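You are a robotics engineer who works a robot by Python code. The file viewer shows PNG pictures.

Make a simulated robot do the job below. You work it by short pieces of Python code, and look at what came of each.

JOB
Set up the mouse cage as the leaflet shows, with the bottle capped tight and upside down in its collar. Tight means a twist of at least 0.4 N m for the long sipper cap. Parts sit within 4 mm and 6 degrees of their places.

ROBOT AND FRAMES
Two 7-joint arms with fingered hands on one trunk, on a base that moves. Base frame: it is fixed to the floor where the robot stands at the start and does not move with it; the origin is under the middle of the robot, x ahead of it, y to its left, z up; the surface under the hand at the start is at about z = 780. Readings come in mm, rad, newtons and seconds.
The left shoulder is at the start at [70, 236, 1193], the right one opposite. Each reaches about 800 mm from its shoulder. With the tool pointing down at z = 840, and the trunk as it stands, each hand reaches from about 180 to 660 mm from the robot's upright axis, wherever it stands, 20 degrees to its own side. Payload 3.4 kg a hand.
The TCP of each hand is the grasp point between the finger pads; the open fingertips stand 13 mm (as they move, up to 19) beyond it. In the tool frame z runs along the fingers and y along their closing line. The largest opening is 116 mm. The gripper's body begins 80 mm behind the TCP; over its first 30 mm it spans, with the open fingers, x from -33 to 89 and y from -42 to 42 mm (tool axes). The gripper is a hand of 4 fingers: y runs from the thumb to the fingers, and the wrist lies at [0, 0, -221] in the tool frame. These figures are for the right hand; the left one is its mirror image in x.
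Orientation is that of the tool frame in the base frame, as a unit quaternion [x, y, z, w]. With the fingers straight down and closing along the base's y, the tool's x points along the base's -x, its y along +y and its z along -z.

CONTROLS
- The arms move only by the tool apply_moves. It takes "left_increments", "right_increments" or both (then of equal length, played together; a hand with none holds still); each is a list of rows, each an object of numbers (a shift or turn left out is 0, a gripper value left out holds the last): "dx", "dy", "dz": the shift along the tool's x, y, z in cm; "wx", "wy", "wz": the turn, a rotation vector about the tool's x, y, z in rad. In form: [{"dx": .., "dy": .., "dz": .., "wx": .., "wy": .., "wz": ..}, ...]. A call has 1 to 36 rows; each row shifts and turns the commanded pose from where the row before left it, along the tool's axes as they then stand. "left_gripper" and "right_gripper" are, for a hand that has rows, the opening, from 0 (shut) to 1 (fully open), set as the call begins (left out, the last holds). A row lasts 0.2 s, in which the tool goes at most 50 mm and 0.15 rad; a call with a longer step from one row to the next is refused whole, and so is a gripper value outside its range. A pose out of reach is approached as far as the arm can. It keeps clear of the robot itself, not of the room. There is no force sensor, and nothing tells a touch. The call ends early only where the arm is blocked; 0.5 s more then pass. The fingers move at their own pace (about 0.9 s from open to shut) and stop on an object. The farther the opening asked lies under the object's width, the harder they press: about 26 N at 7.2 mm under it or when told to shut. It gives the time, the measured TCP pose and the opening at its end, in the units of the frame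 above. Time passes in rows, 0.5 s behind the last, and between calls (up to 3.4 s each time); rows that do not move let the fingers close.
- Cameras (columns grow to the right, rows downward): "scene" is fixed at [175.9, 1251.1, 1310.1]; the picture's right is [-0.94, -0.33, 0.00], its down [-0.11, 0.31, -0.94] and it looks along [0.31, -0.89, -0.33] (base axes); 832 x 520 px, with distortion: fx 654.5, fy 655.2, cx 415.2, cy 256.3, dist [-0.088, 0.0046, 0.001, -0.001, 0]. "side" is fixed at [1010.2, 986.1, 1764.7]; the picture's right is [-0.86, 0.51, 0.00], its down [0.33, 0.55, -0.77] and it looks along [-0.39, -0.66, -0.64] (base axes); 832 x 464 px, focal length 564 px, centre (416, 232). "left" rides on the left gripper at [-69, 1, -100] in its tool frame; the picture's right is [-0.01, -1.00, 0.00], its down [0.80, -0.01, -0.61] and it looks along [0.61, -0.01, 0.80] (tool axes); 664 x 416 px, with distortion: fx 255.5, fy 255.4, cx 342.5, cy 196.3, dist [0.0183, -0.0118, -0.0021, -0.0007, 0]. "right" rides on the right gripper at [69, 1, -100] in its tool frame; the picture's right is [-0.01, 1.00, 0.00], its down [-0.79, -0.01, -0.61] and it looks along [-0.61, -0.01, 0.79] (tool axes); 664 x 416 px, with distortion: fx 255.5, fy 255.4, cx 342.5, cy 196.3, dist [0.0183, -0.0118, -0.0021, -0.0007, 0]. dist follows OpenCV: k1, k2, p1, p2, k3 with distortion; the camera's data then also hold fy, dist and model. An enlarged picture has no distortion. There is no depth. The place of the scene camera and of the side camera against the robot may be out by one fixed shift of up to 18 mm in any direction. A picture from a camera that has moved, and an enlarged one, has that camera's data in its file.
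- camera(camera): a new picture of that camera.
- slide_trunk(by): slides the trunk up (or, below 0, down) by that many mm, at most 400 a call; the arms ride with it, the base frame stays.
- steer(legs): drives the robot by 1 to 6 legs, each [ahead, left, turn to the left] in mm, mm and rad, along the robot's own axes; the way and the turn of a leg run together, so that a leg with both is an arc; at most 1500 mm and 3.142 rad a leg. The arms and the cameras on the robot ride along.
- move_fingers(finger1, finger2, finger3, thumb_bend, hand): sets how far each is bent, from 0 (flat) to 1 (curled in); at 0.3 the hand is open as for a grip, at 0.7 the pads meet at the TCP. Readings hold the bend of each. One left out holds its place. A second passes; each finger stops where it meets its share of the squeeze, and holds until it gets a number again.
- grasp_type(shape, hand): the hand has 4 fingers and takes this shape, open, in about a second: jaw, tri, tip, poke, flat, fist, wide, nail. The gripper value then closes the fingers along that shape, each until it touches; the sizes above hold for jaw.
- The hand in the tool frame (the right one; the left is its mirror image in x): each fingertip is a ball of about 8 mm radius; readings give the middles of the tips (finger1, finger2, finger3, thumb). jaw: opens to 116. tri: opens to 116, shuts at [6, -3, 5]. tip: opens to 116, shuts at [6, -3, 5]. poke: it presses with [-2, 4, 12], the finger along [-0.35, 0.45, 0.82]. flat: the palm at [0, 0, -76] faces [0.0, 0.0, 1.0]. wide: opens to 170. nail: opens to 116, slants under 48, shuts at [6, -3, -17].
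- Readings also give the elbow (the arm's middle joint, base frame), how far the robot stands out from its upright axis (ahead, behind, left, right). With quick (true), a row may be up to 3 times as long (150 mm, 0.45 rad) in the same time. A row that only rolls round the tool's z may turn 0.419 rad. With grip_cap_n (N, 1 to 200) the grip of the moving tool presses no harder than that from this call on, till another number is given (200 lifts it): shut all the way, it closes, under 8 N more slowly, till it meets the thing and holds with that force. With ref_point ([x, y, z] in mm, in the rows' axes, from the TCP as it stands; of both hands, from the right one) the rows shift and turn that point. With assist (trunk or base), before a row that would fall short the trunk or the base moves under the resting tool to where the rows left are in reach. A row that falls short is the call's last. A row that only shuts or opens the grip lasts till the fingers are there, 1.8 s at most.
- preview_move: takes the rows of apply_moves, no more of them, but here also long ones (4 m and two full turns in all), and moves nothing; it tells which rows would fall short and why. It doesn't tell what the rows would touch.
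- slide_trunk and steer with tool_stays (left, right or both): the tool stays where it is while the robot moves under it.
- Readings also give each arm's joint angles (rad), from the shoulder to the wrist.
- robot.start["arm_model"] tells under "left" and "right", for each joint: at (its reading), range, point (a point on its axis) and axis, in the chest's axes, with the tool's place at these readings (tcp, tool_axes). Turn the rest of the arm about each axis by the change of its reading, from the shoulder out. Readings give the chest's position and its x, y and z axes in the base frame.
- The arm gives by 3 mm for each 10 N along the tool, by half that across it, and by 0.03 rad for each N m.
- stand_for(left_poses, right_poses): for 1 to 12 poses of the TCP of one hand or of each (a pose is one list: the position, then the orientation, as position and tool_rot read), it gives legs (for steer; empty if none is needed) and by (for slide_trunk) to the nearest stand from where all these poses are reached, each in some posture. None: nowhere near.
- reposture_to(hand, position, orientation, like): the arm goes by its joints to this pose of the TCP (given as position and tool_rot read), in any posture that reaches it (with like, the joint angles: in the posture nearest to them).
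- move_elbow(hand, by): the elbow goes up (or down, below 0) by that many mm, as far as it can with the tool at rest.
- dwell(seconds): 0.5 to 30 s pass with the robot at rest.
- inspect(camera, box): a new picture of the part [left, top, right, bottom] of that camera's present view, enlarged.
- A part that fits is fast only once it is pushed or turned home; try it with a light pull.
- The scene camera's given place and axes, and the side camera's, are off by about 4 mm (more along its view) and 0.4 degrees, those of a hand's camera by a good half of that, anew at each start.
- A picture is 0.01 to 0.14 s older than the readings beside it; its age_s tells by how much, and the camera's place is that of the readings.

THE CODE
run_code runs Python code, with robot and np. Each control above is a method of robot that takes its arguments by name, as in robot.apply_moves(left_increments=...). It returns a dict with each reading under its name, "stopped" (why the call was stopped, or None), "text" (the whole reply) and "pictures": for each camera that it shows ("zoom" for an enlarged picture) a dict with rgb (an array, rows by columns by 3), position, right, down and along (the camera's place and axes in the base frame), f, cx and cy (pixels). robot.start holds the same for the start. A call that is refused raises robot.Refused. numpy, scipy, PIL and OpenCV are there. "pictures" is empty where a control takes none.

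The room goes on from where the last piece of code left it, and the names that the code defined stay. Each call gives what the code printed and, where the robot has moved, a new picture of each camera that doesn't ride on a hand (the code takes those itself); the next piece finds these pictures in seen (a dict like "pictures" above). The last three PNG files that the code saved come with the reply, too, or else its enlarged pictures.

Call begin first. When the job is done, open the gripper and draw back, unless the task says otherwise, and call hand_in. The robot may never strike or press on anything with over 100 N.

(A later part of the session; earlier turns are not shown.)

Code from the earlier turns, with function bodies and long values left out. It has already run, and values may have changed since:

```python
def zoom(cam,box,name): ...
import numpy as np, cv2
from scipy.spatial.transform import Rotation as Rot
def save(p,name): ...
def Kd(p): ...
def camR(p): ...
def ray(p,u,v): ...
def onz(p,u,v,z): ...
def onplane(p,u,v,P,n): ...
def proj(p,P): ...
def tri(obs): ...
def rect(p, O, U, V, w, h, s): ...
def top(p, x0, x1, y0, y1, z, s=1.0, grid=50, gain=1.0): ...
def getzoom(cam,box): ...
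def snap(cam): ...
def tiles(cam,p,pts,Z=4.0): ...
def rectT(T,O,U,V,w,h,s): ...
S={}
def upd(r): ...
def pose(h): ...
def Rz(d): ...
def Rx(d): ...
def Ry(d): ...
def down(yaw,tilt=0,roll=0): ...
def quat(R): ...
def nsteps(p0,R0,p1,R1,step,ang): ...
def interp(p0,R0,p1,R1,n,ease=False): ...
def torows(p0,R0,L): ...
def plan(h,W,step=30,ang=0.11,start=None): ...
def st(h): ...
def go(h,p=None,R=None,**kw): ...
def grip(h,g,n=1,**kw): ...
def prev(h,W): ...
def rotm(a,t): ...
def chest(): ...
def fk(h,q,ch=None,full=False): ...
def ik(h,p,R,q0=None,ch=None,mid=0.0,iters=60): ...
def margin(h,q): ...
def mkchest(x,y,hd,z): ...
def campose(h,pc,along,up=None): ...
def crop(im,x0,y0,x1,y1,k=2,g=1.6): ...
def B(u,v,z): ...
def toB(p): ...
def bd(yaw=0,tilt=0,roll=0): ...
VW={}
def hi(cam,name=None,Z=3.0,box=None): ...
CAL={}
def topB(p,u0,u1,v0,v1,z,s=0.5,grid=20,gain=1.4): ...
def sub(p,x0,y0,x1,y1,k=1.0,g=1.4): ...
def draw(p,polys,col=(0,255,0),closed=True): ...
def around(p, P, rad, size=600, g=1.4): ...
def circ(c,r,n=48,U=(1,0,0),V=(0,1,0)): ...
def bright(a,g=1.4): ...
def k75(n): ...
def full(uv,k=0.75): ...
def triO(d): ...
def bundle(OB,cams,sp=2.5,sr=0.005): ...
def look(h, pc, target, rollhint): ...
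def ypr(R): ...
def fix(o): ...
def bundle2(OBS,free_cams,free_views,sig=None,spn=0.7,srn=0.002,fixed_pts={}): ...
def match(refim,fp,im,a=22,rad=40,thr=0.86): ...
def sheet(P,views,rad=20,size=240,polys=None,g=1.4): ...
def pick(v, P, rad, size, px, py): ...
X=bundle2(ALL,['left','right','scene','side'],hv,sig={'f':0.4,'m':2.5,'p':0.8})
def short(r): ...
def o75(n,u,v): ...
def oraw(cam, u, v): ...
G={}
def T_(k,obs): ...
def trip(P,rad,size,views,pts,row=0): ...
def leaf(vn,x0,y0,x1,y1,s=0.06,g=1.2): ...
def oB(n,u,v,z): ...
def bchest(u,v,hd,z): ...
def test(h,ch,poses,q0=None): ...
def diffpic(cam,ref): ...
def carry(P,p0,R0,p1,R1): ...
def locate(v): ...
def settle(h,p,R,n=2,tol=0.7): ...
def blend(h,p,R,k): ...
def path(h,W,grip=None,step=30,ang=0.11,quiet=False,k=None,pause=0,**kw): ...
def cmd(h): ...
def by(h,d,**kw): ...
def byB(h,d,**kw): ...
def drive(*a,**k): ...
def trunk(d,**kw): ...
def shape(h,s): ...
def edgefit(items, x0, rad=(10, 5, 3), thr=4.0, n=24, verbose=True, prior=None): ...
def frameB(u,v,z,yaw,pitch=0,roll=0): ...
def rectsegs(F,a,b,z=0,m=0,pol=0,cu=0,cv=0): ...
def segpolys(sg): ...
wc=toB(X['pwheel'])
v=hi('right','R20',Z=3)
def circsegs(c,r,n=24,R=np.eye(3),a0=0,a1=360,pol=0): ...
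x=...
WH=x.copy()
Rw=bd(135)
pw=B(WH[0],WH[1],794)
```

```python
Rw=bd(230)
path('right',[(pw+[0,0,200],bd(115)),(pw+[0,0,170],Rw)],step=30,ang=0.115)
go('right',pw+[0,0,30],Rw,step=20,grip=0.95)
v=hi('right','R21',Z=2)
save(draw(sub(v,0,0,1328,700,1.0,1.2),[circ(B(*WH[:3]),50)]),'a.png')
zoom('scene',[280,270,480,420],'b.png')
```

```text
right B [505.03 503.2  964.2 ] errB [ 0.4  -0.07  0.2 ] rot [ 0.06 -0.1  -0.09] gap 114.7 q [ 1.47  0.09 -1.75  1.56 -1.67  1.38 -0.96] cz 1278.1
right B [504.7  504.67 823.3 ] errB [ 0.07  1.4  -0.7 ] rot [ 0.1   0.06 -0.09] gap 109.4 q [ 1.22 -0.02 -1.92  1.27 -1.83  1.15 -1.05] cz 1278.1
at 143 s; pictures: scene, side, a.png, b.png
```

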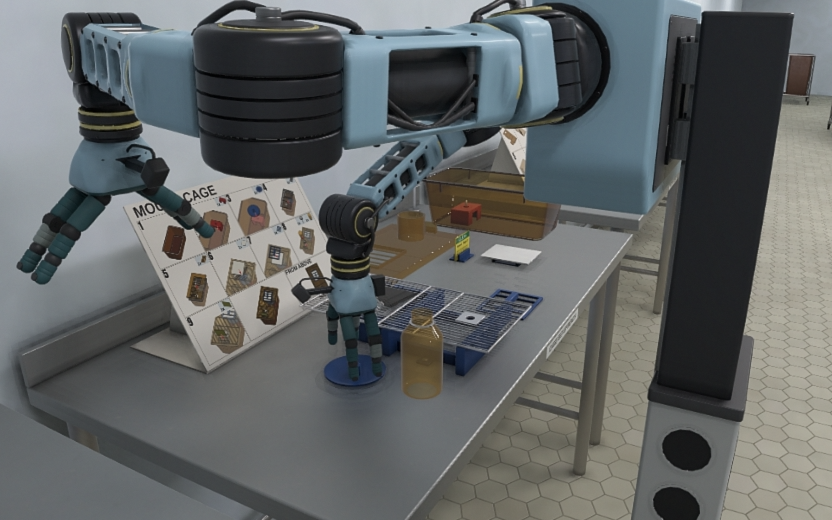

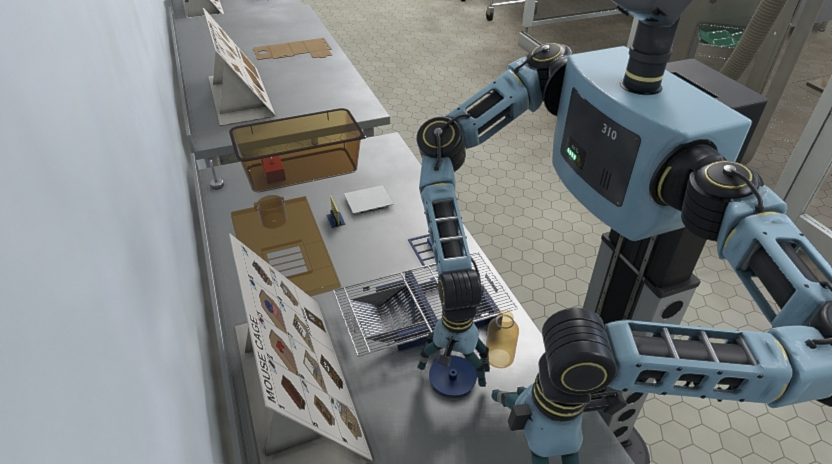

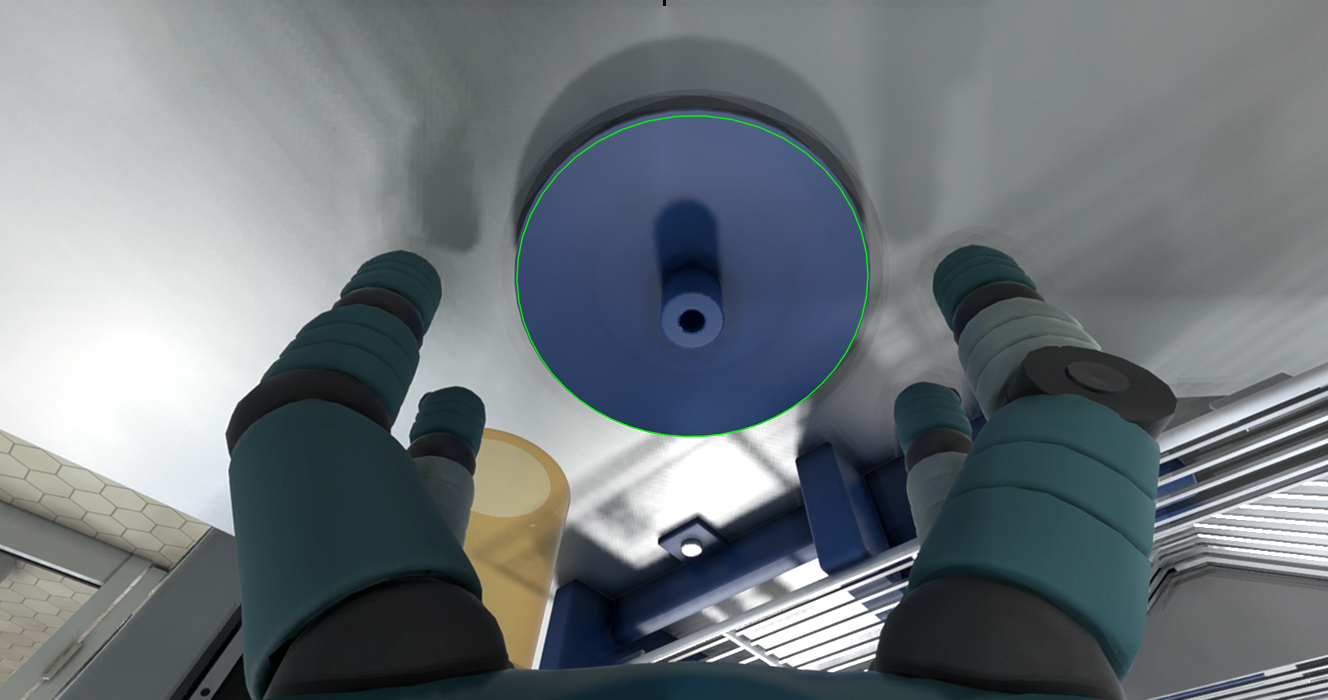

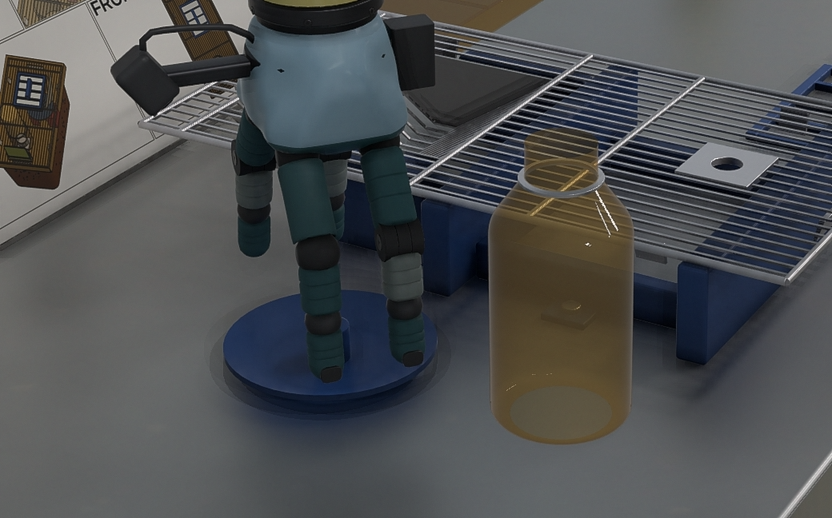

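```python
go('right',pw+[0,0,3],Rw,step=10)
go('right',pw+[0,0,-0.5],Rw,step=3,k=0)
grip('right',0,grip_cap_n=7);print(S['right_fingertips'])
v=hi('right','R22',Z=2)
save(draw(sub(v,0,0,1328,700,1.0,1.2),[circ(B(*WH[:3]),50)]),'a.png')
zoom('scene',[295,320,415,400],'b.png')
```

```text
right B [504.73 503.86 798.  ] errB [0.09 0.59 1.  ] rot [-0.06  0.1   0.01] gap 109.4 q [ 1.17 -0.05 -1.94  1.18 -1.84  1.11 -1.09] cz 1278.1
right B [505.85 502.52 793.2 ] errB [ 1.22 -0.75 -0.3 ] rot [ 0.04  0.16 -0.09] gap 109.4 q [ 1.16 -0.05 -1.95  1.16 -1.85  1.1  -1.09] cz 1278.1
right p [578.6 416.6 793. ] ypr [-139.04   -0.07   -0.15] gap 86.2 q [ 1.16 -0.05 -1.95  1.16 -1.85  1.1  -1.09] bend [0.4, 0.39, 0.4, 0.41] chestz 1278.1
[[19.2, 51.1, 4.9], [-19.2, 51.3, 5.1], [-18.9, -50.3, 5.3], [19.2, -50.3, 5.6]]
at 146 s; pictures: scene, side, a.png, b.png
```

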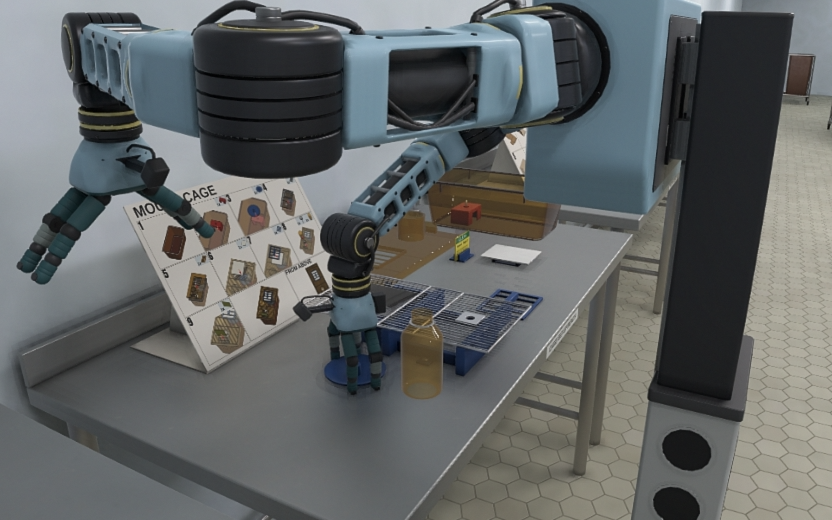

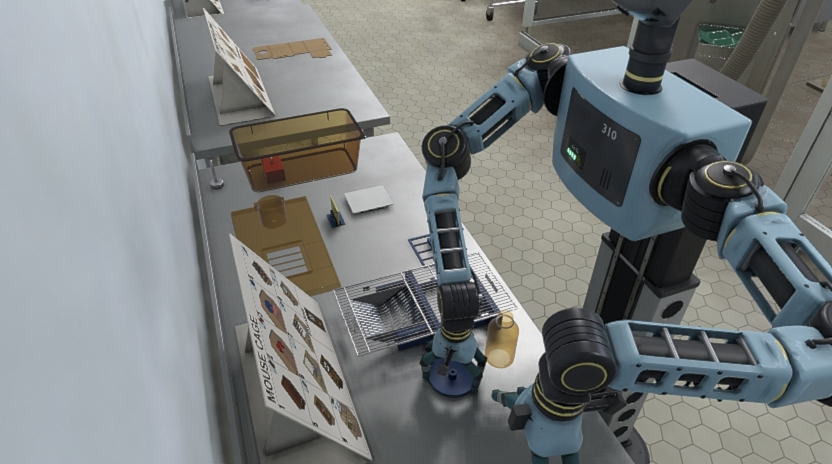

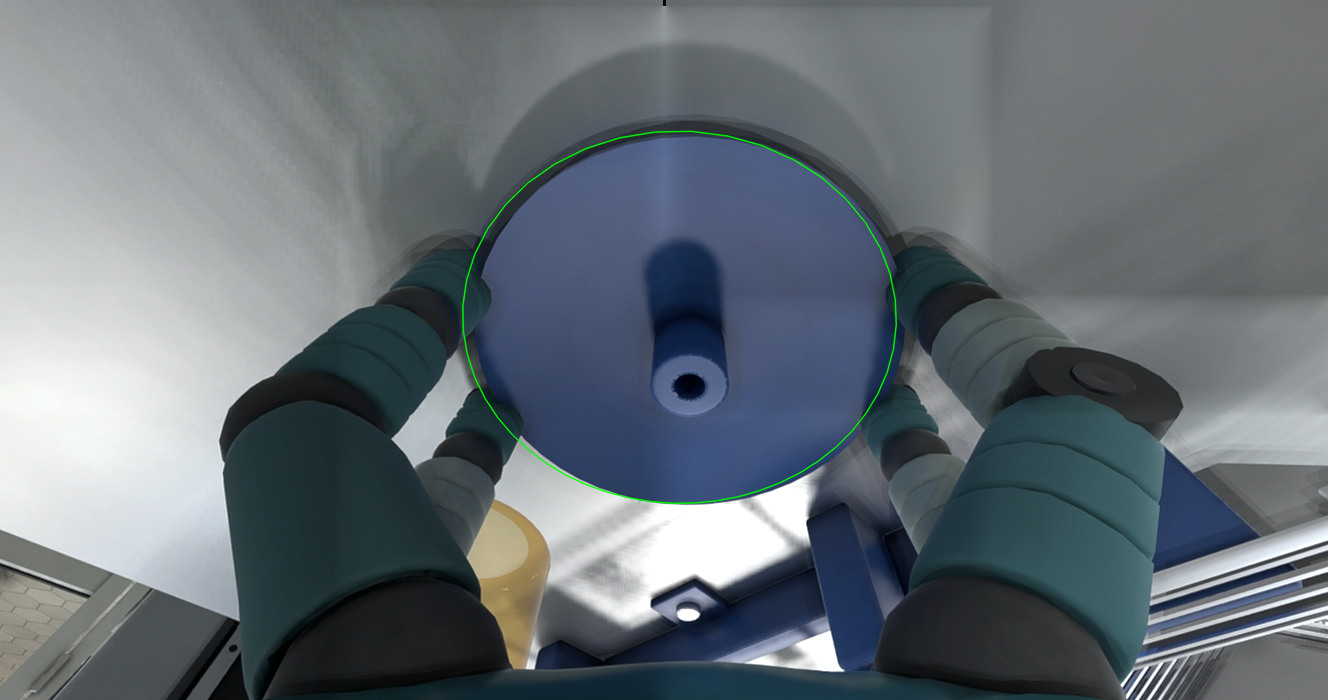

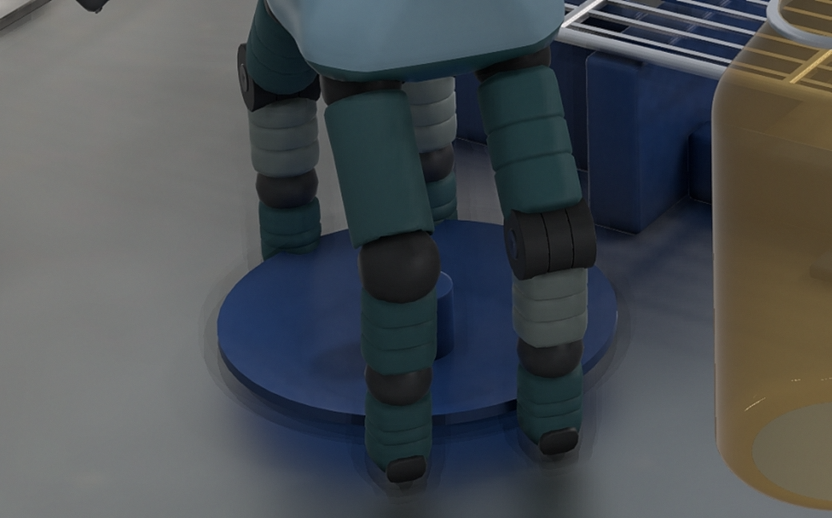

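```python
by('right',[0,0,25],step=6)
v=hi('right','R23',Z=2)
save(sub(v,0,0,1328,700,1.0,1.2),'a.png')
zoom('scene',[295,305,415,385],'b.png')
```

```text
right B [504.7  502.14 817.9 ] errB [ 0.07 -1.13 -0.6 ] rot [0.04 0.16 0.01] gap 86.2 q [ 1.21 -0.02 -1.93  1.25 -1.83  1.14 -1.05] cz 1278.1
at 148 s; pictures: scene, side, a.png, b.png
```

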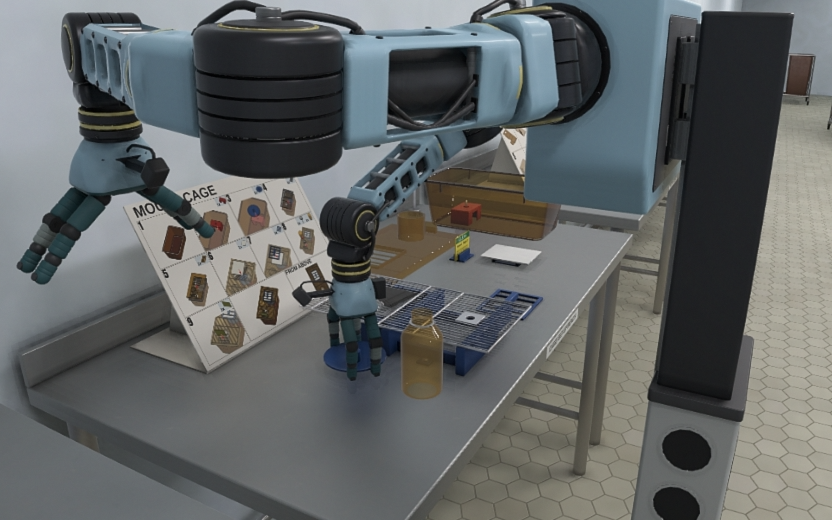

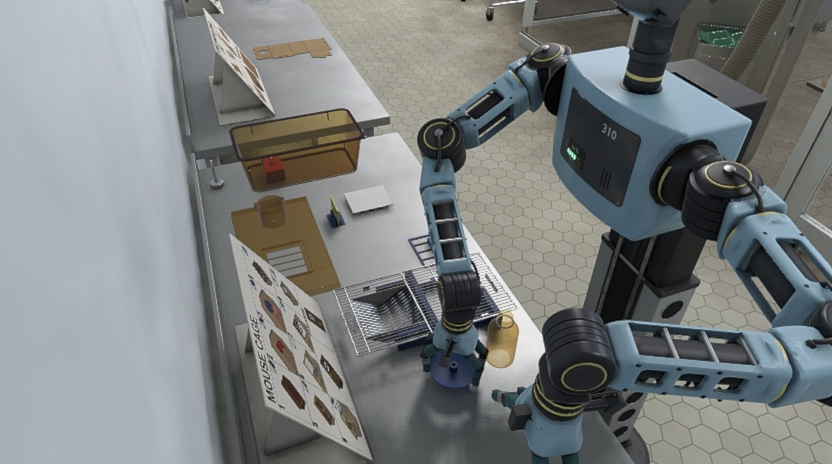

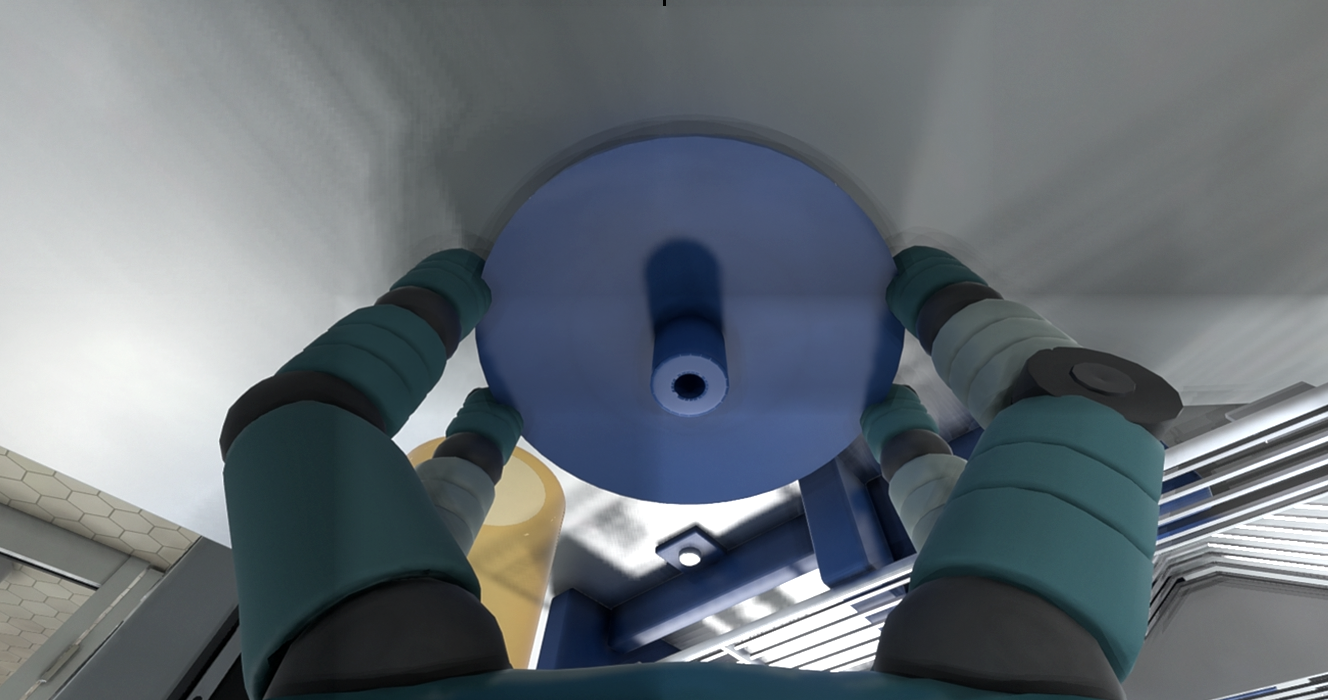

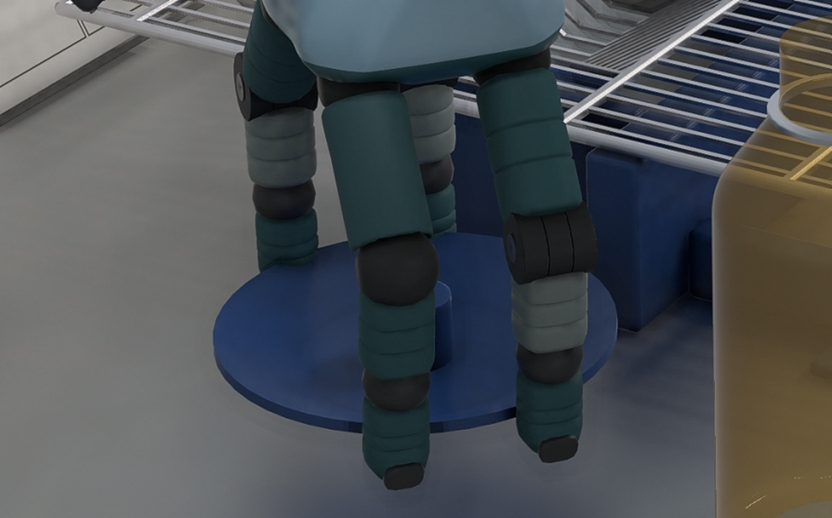

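```python
by('right',[0,0,180],step=20)
path('right',[(B(520,400,1010),bd(120)),(B(540,250,1010),bd(5))],step=30,ang=0.11)
drive(125,-150)
go('right',B(680,-383,990),bd(0),step=25)
v=hi('right','R24',Z=3)
save(sub(v,0,0,1992,1060,0.6,1.2),'a.png')
```

```text
right B [504.31 502.68 996.9 ] errB [-0.34 -0.25 -1.42] rot [0.03 0.11 0.01] gap 86.1 q [ 1.52  0.11 -1.7   1.6  -1.62  1.44 -0.95] cz 1278.1
right B [ 541.38  248.96 1011.  ] errB [ 1.38 -1.04  1.  ] rot [ 0.01 -0.11  0.27] gap 86.8 q [ 1.52  0.93 -1.64  1.96 -1.64  1.48  2.52] cz 1274.7
robot at [ 126.42 -149.68] -0.11732472209317102 chest [ 128.71 -150.73 1274.7 ]
left [ 584.74  253.94 1079.  ] [169.92   5.24   0.05]
right [ 563.41 -343.25 1010.4 ] [ 5.38 -0.11  0.  ]
right B [ 678.68 -382.3   990.6 ] errB [-1.32  0.7   0.6 ] rot [-0.12  0.11 -0.01] gap 86.1 q [ 1.48  0.71 -1.62  1.36 -1.62  1.45  2.23] cz 1274.7
at 165 s; pictures: scene, side, a.png
```

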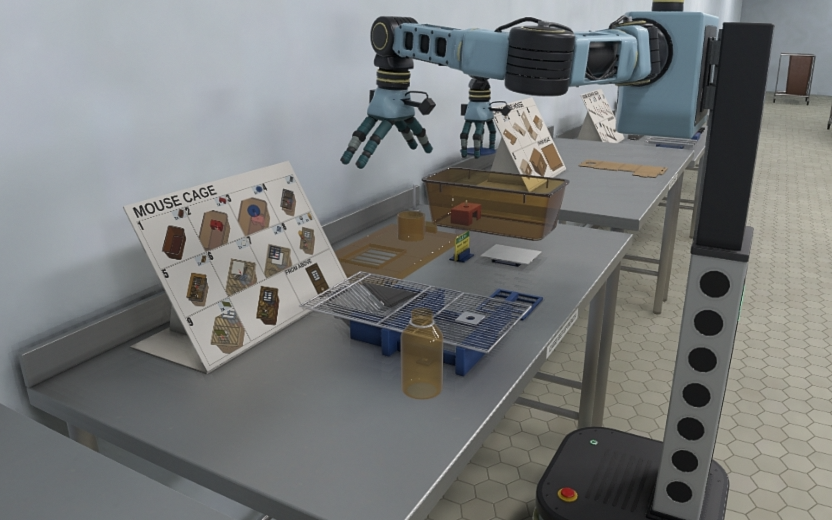

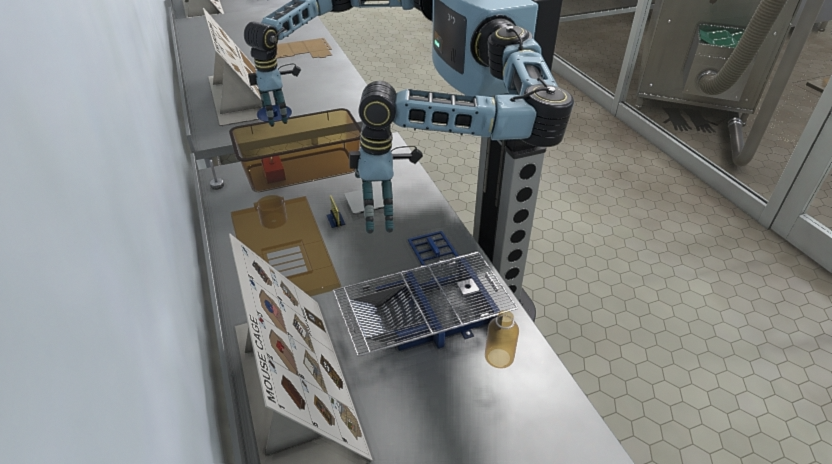

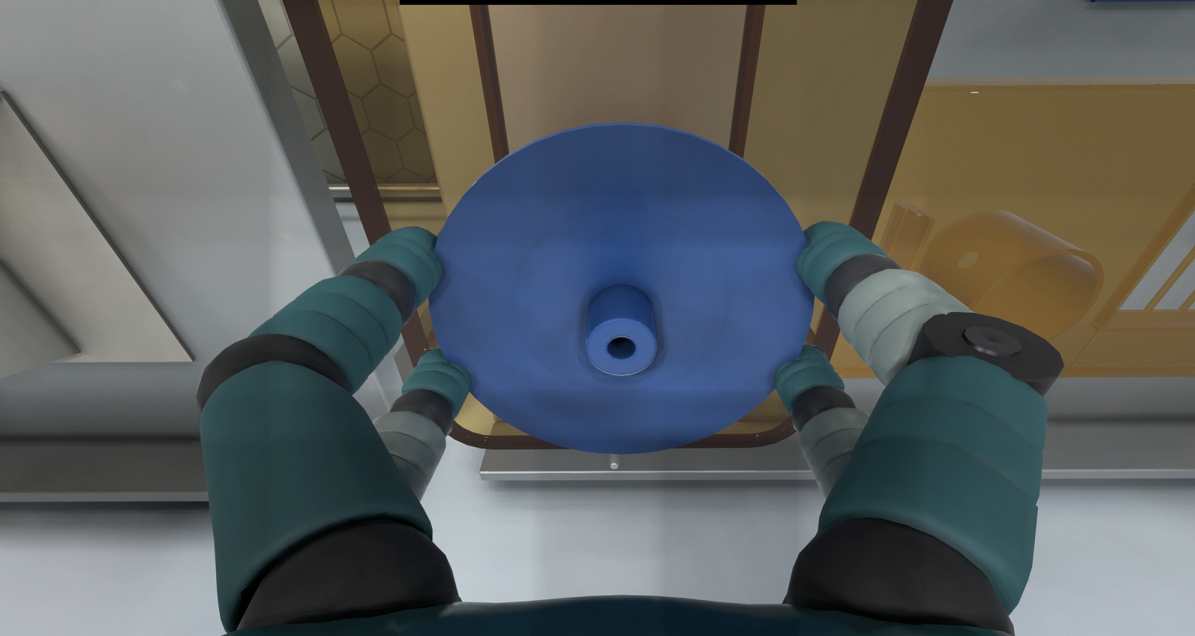

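```python
MT={}
for h in('left','right'):
    ps=[];Rs=[]
    for v in VW.values():
        if v['cam']==h and 'tcp' in v:
            p,R=v['tcp'];ps.append(R.T@(np.array(v['raw']['position'])-p));Rs.append(R.T@camR(v['raw']))
    Rm=Rot.from_matrix(Rs).mean().as_matrix();pm=np.mean(ps,0)
    print(h,pm,np.std(ps,0),np.degrees(np.std([Rot.from_matrix(Rm.T@x).as_rotvec() for x in Rs],0)))
    MT[h]=(pm+Rm@CAL[h][:3],Rm@Rot.from_rotvec(CAL[h][3:]).as_matrix())
def toolview(v,p=np.zeros(3),R=np.eye(3)):
    o=dict(v);m=MT[v['cam']];o['position']=p+R@m[0];o['right'],o['down'],o['along']=(R@m[1]).T;return o
def wheelmodel(x):
    R=Rot.from_rotvec([np.radians(x[3]),np.radians(x[4]),0]).as_matrix();c=np.array(x[:3])
    return circsegs(c,50.05,20,R,-50,50)+circsegs(c,50.05,20,R,125,235)+circsegs(c+R@[0,0,-8.2],9,10,R,100,260)
tv=toolview(VW['R24'])
xw=edgefit([(tv,wheelmodel)],[0,0,2.5,0,0],n=2,rad=(14,6,3),prior=[50,50,50,1,1])
save(draw(sub(tv,600,150,1500,800,1.0,1.3),segpolys(wheelmodel(xw))),'a.png')
pin=G['pin'].copy();Rq=bd(0)
wb=np.array([xw[0],xw[1],xw[2]+10.6])
def wpose(dz,d=(0,0)): return pin+[0,0,dz]+B(d[0],d[1],0)-Rq@wb
path('right',[(wpose(100),Rq),(wpose(15),Rq)],step=15)
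v=hi('right','R25',Z=3)
hi('scene','sc',Z=6,box=[400,150,538,236]);hi('side','sd',Z=6,box=[215,115,353,192])
p1,R1=cmd('right')
save(sheet(pin+[0,0,10],['sc','sd'],70,800,polys=[circ(p1+R1@xw[:3],50.05),[pin]],g=2),'b.png')
```

```text
left [-69.63   0.77 -99.98] [0.81 0.46 0.67] [0.08 0.1  0.06]
right [ 69.03   0.35 -99.59] [0.83 0.75 0.92] [0.08 0.07 0.08]
fit [ 0.14  0.48  1.13 -0.07  0.33] n [86] med 0.32824700671267576
right B [ 714.1  -384.66  872.6 ] errB [ 1.34 -0.79  1.3 ] rot [-0.23 -0.02 -0.01] gap 86.0 q [ 1.27  0.46 -1.65  0.9  -1.66  1.24  2.03] cz 1274.5
at 168 s; pictures: scene, side, a.png, b.png
```

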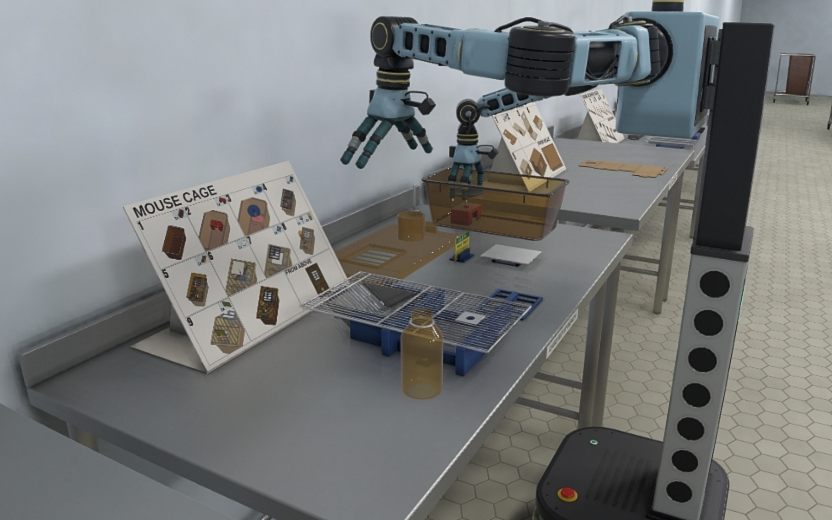

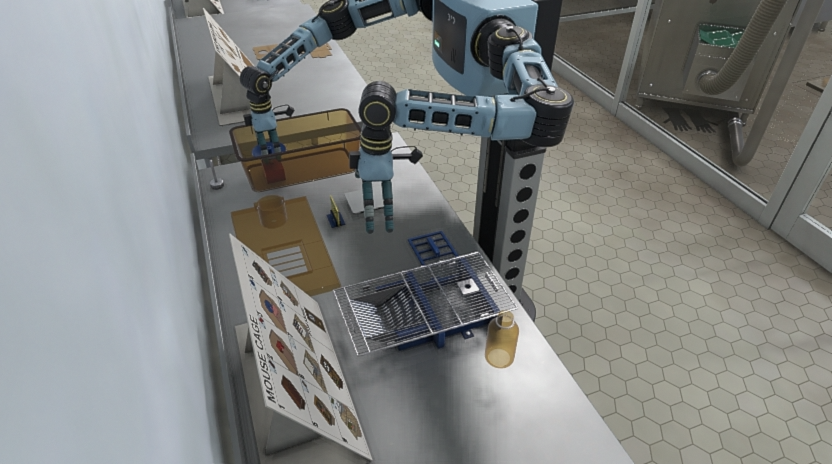

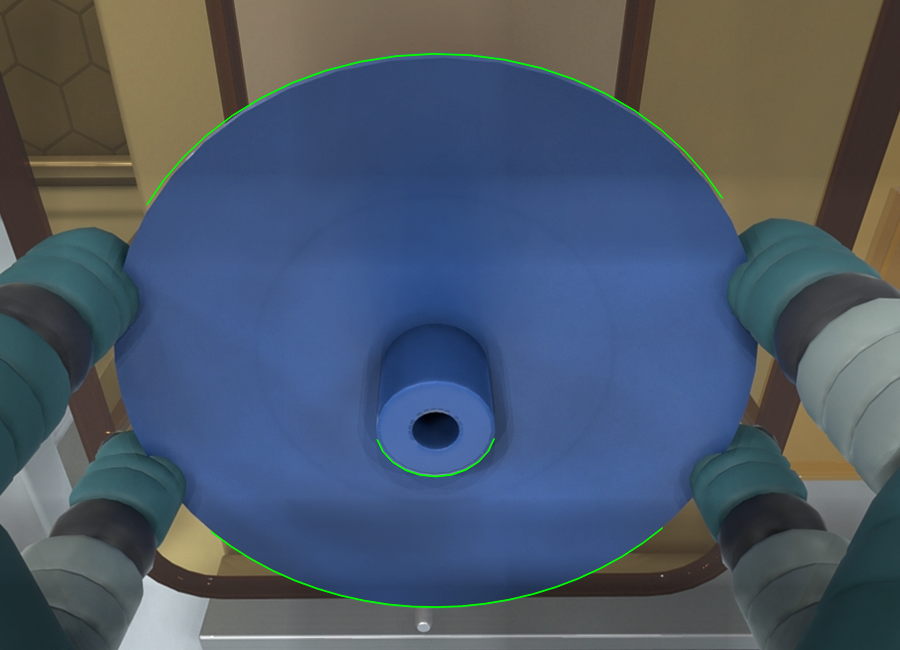

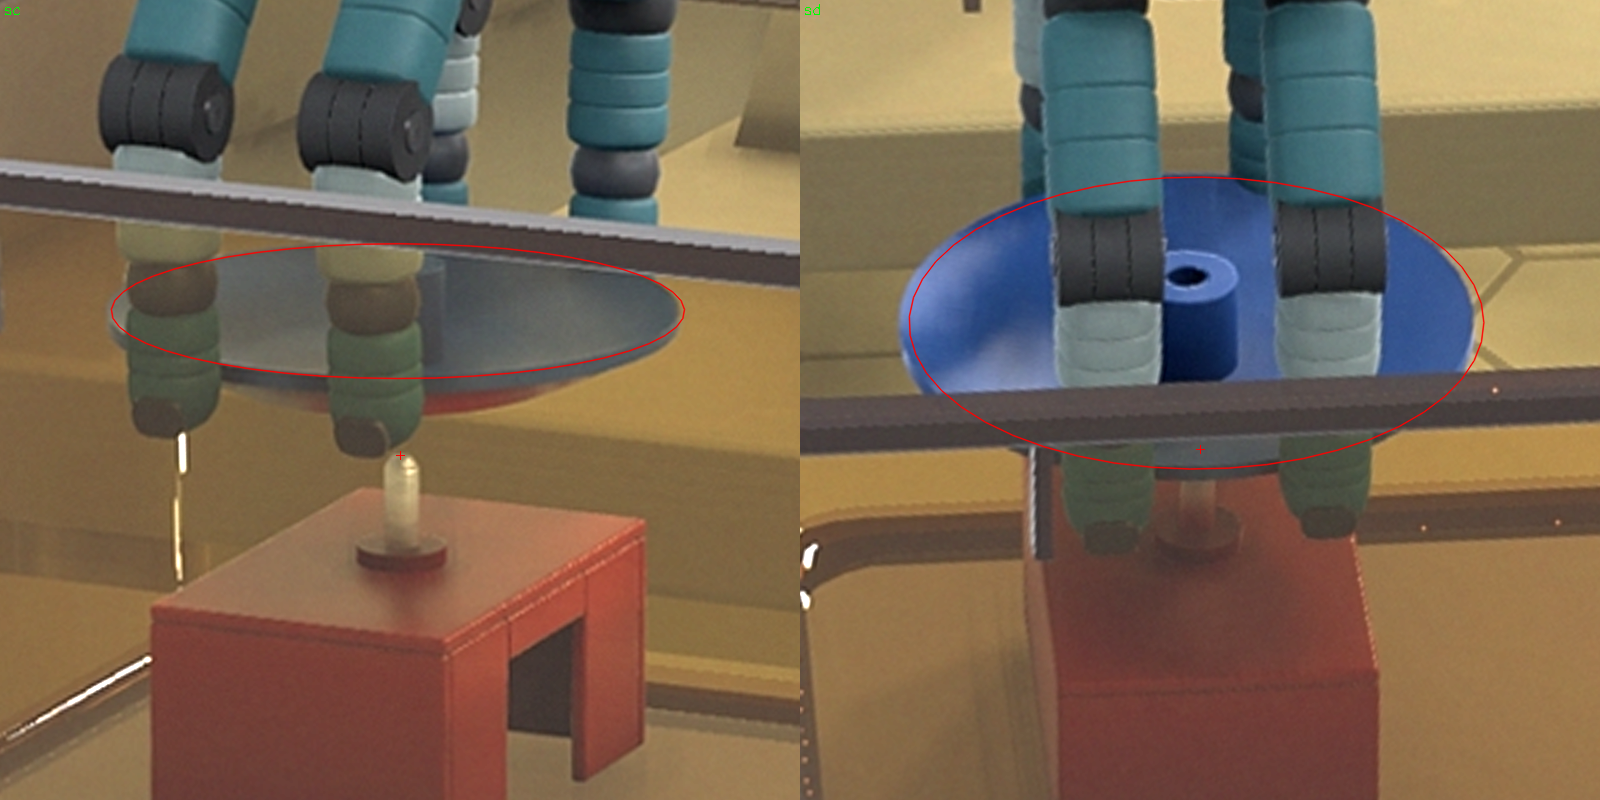

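```python
byB('right',[-1.8,0.5,-10.5],step=4,k=0,pause=2)
def wcheck(tag):
    hi('scene','sc'+tag,Z=6,box=[400,150,538,236]);hi('side','sd'+tag,Z=6,box=[215,115,353,192])
    ims=[]
    for n in('sc'+tag,'sd'+tag):
        a=around(VW[n],pin,60,1200,2.0)['rgb'][300:850].copy()
        for x_ in(100,600,1100): cv2.line(a,(x_,0),(x_,550),(0,255,0),1)
        ims.append(a)
    return np.vstack(ims)
save(wcheck('a'),'a.png')
```

```text
right B [ 713.41 -384.17  862.3 ] errB [ 1.78 -0.4   0.85] rot [-0.11 -0.01 -0.01] gap 86.0 q [ 1.25  0.45 -1.65  0.87 -1.66  1.22  2.02] cz 1274.5
at 169 s; pictures: scene, side, a.png
```

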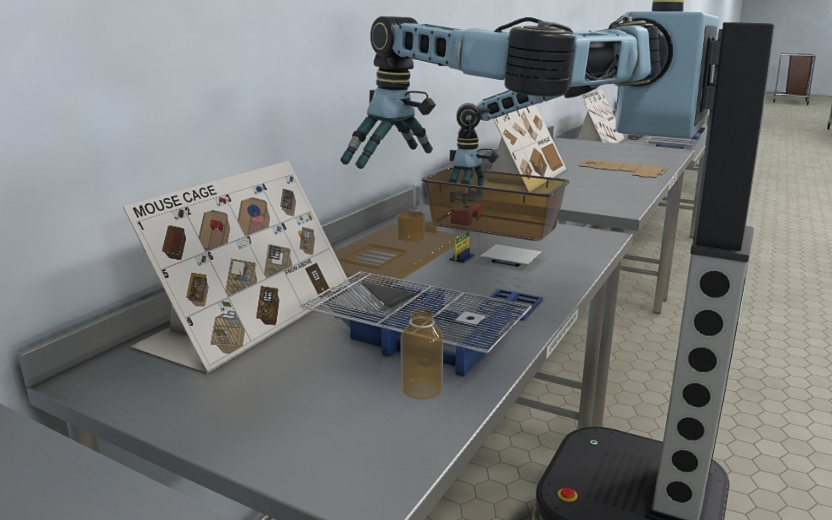

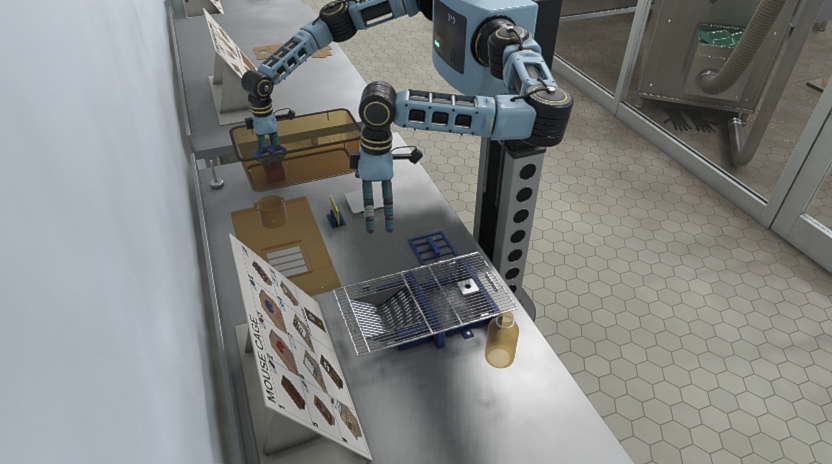

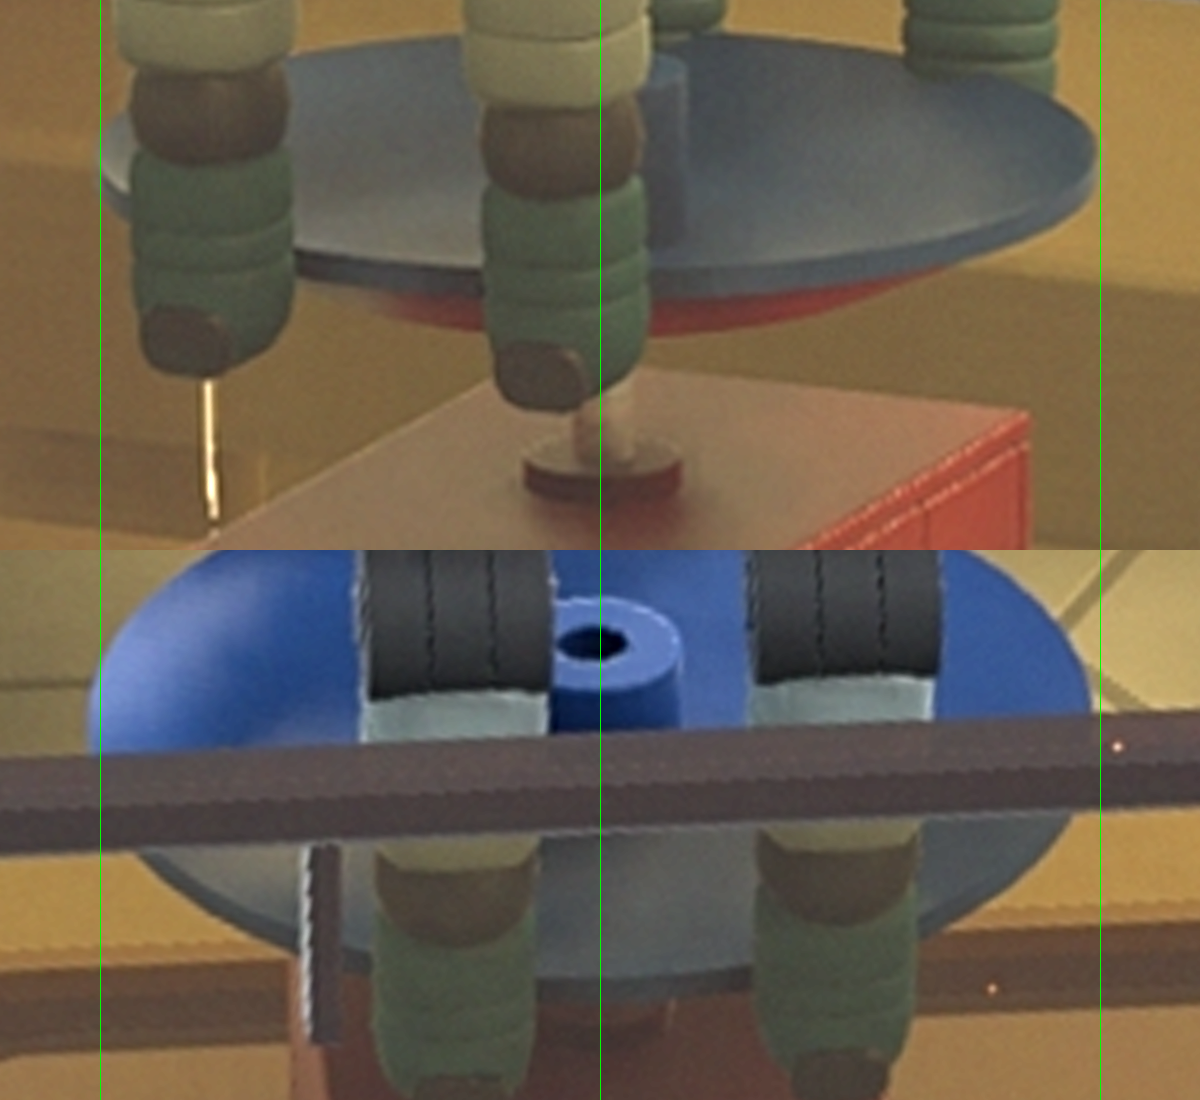

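```python
byB('right',[-0.5,0.1,-9],step=2,k=0,pause=1)
a=wcheck('b')
v=hi('right','R26',Z=3,box=[200,40,490,280]);edgefit([(toolview(v),wheelmodel)],xw,n=2,rad=(14,6,3),prior=[50,50,50,3,3])
save(a,'a.png')
```

```text
right B [ 710.87 -383.46  850.9 ] errB [-0.26  0.21 -1.55] rot [-0.11 -0.01 -0.01] gap 86.0 q [ 1.24  0.43 -1.65  0.84 -1.66  1.2   2.  ] cz 1274.5
fit [ 0.06  0.51  1.22 -0.04  0.28] n [95] med 0.30157985132426746
at 171 s; pictures: scene, side, a.png
```

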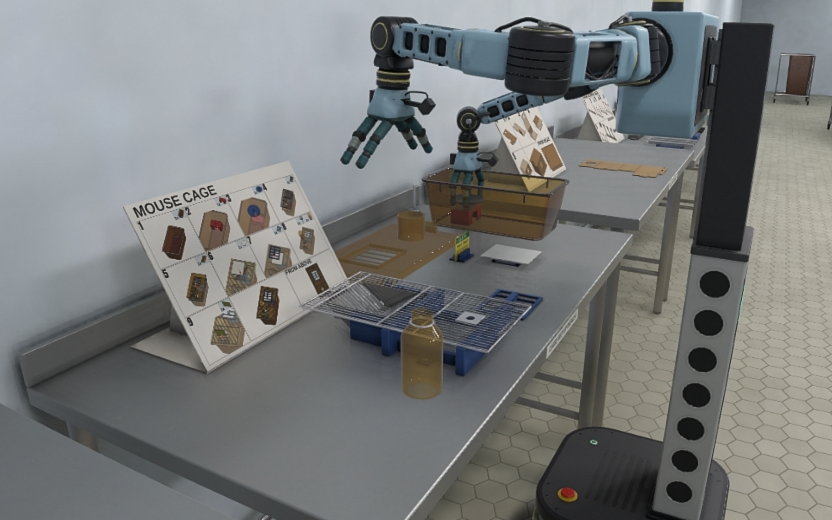

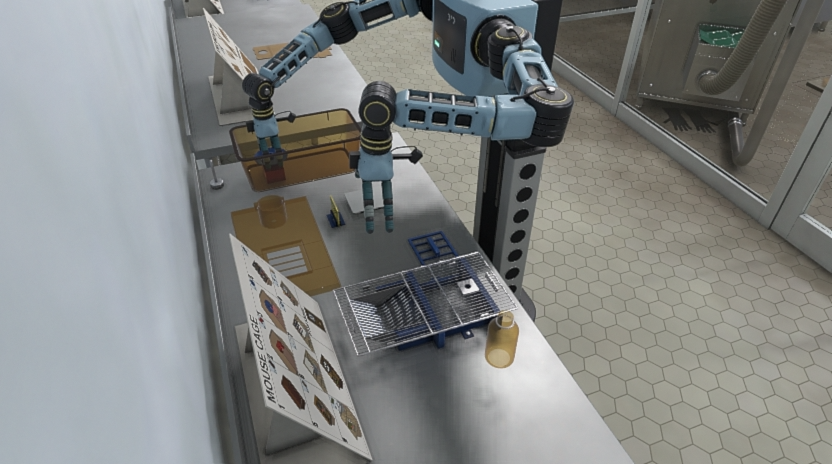

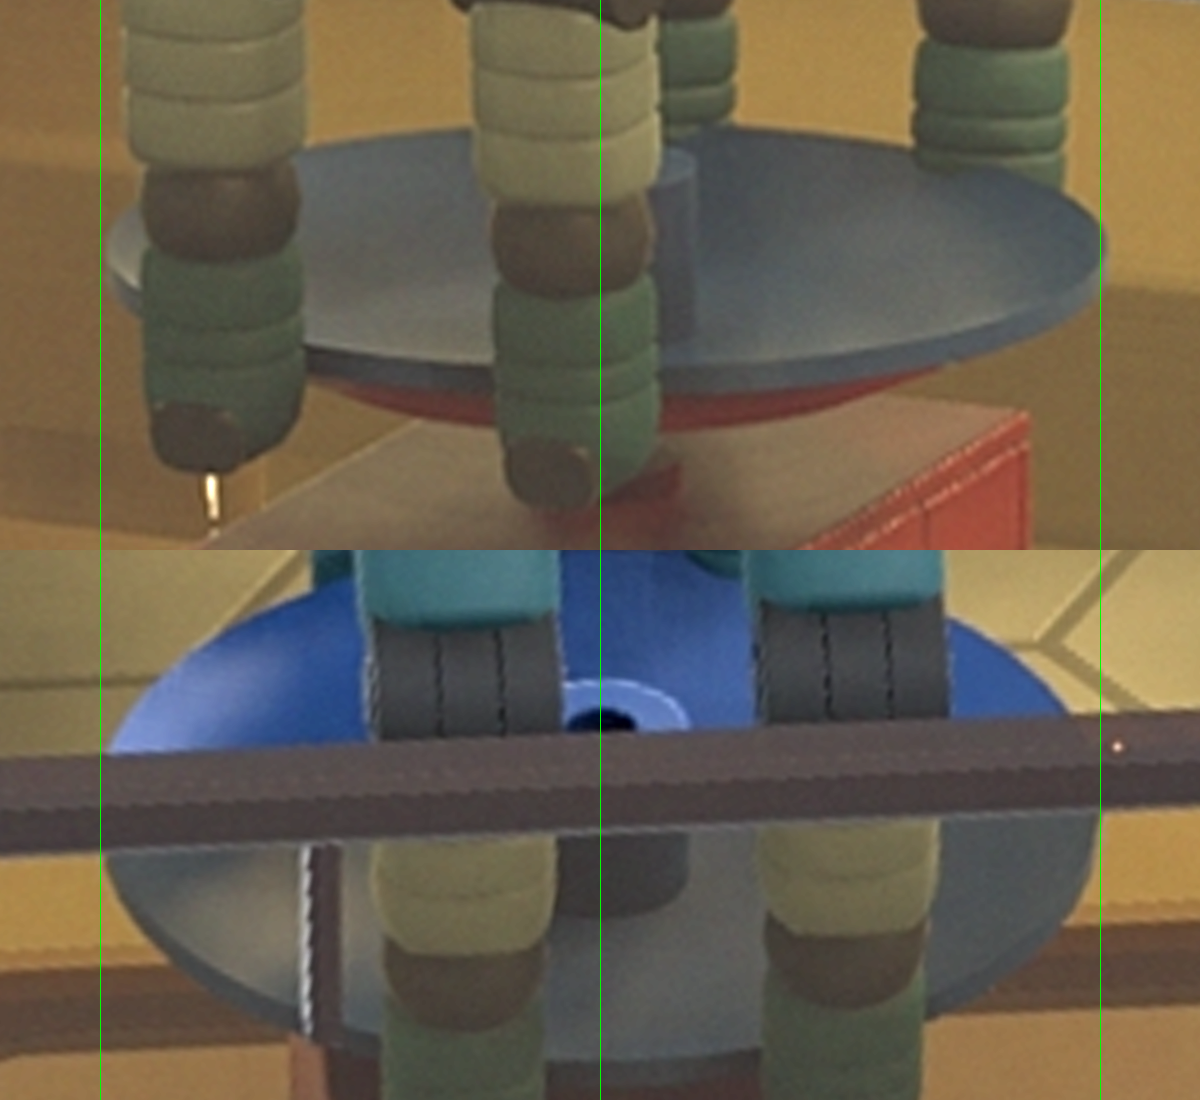

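```python
byB('right',[0,0,-9],step=2,k=0)
byB('right',[-0.4,1.7,0],step=0.6,k=0,pause=1)
byB('right',[0.3,-0.4,-4],step=1.5,k=0,pause=1)
a=wcheck('c')
v=hi('right','R26',Z=3,box=[200,40,490,280]);edgefit([(toolview(v),wheelmodel)],xw,n=2,rad=(14,6,3),prior=[50,50,50,3,3])
grip('right',0.9,n=2)
v=hi('right','R27',Z=3,box=[200,40,490,280]);edgefit([(toolview(v),wheelmodel)],xw,n=2,rad=(14,6,3),prior=[50,50,50,3,3])
save(np.vstack([a[:550],wcheck('d')[:550]]),'a.png');save(sub(v,0,0,870,720,0.8),'b.png')
```

```text
right B [ 711.35 -382.67  842.2 ] errB [ 0.22  1.   -1.25] rot [-0.11 -0.01 -0.01] gap 86.0 q [ 1.22  0.41 -1.65  0.8  -1.66  1.19  1.99] cz 1274.5
right B [ 712.12 -381.13  843.3 ] errB [ 1.39  0.84 -0.15] rot [-0.11 -0.01 -0.01] gap 86.0 q [ 1.22  0.41 -1.65  0.81 -1.66  1.19  2.  ] cz 1274.5
right B [ 710.82 -381.24  841.2 ] errB [-0.21  1.13  1.75] rot [ 0.01 -0.11 -0.01] gap 86.0 q [ 1.22  0.4  -1.65  0.79 -1.66  1.18  1.99] cz 1275.0
fit [ 0.02  0.52  0.75 -0.04  0.17] n [93] med 0.316395855642428
right p [ 642.7 -487.7  839.3] ypr [-8.95 -0.01 -0.11] gap 105.3 q [ 1.21  0.4  -1.65  0.78 -1.66  1.18  1.98] bend [0.34, 0.34, 0.34, 0.34] chestz 1274.9
fit [ 0.42  0.16 -1.07 -0.07  0.17] n [94] med 0.31256900118688846
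at 176 s; pictures: scene, side, a.png, b.png
```

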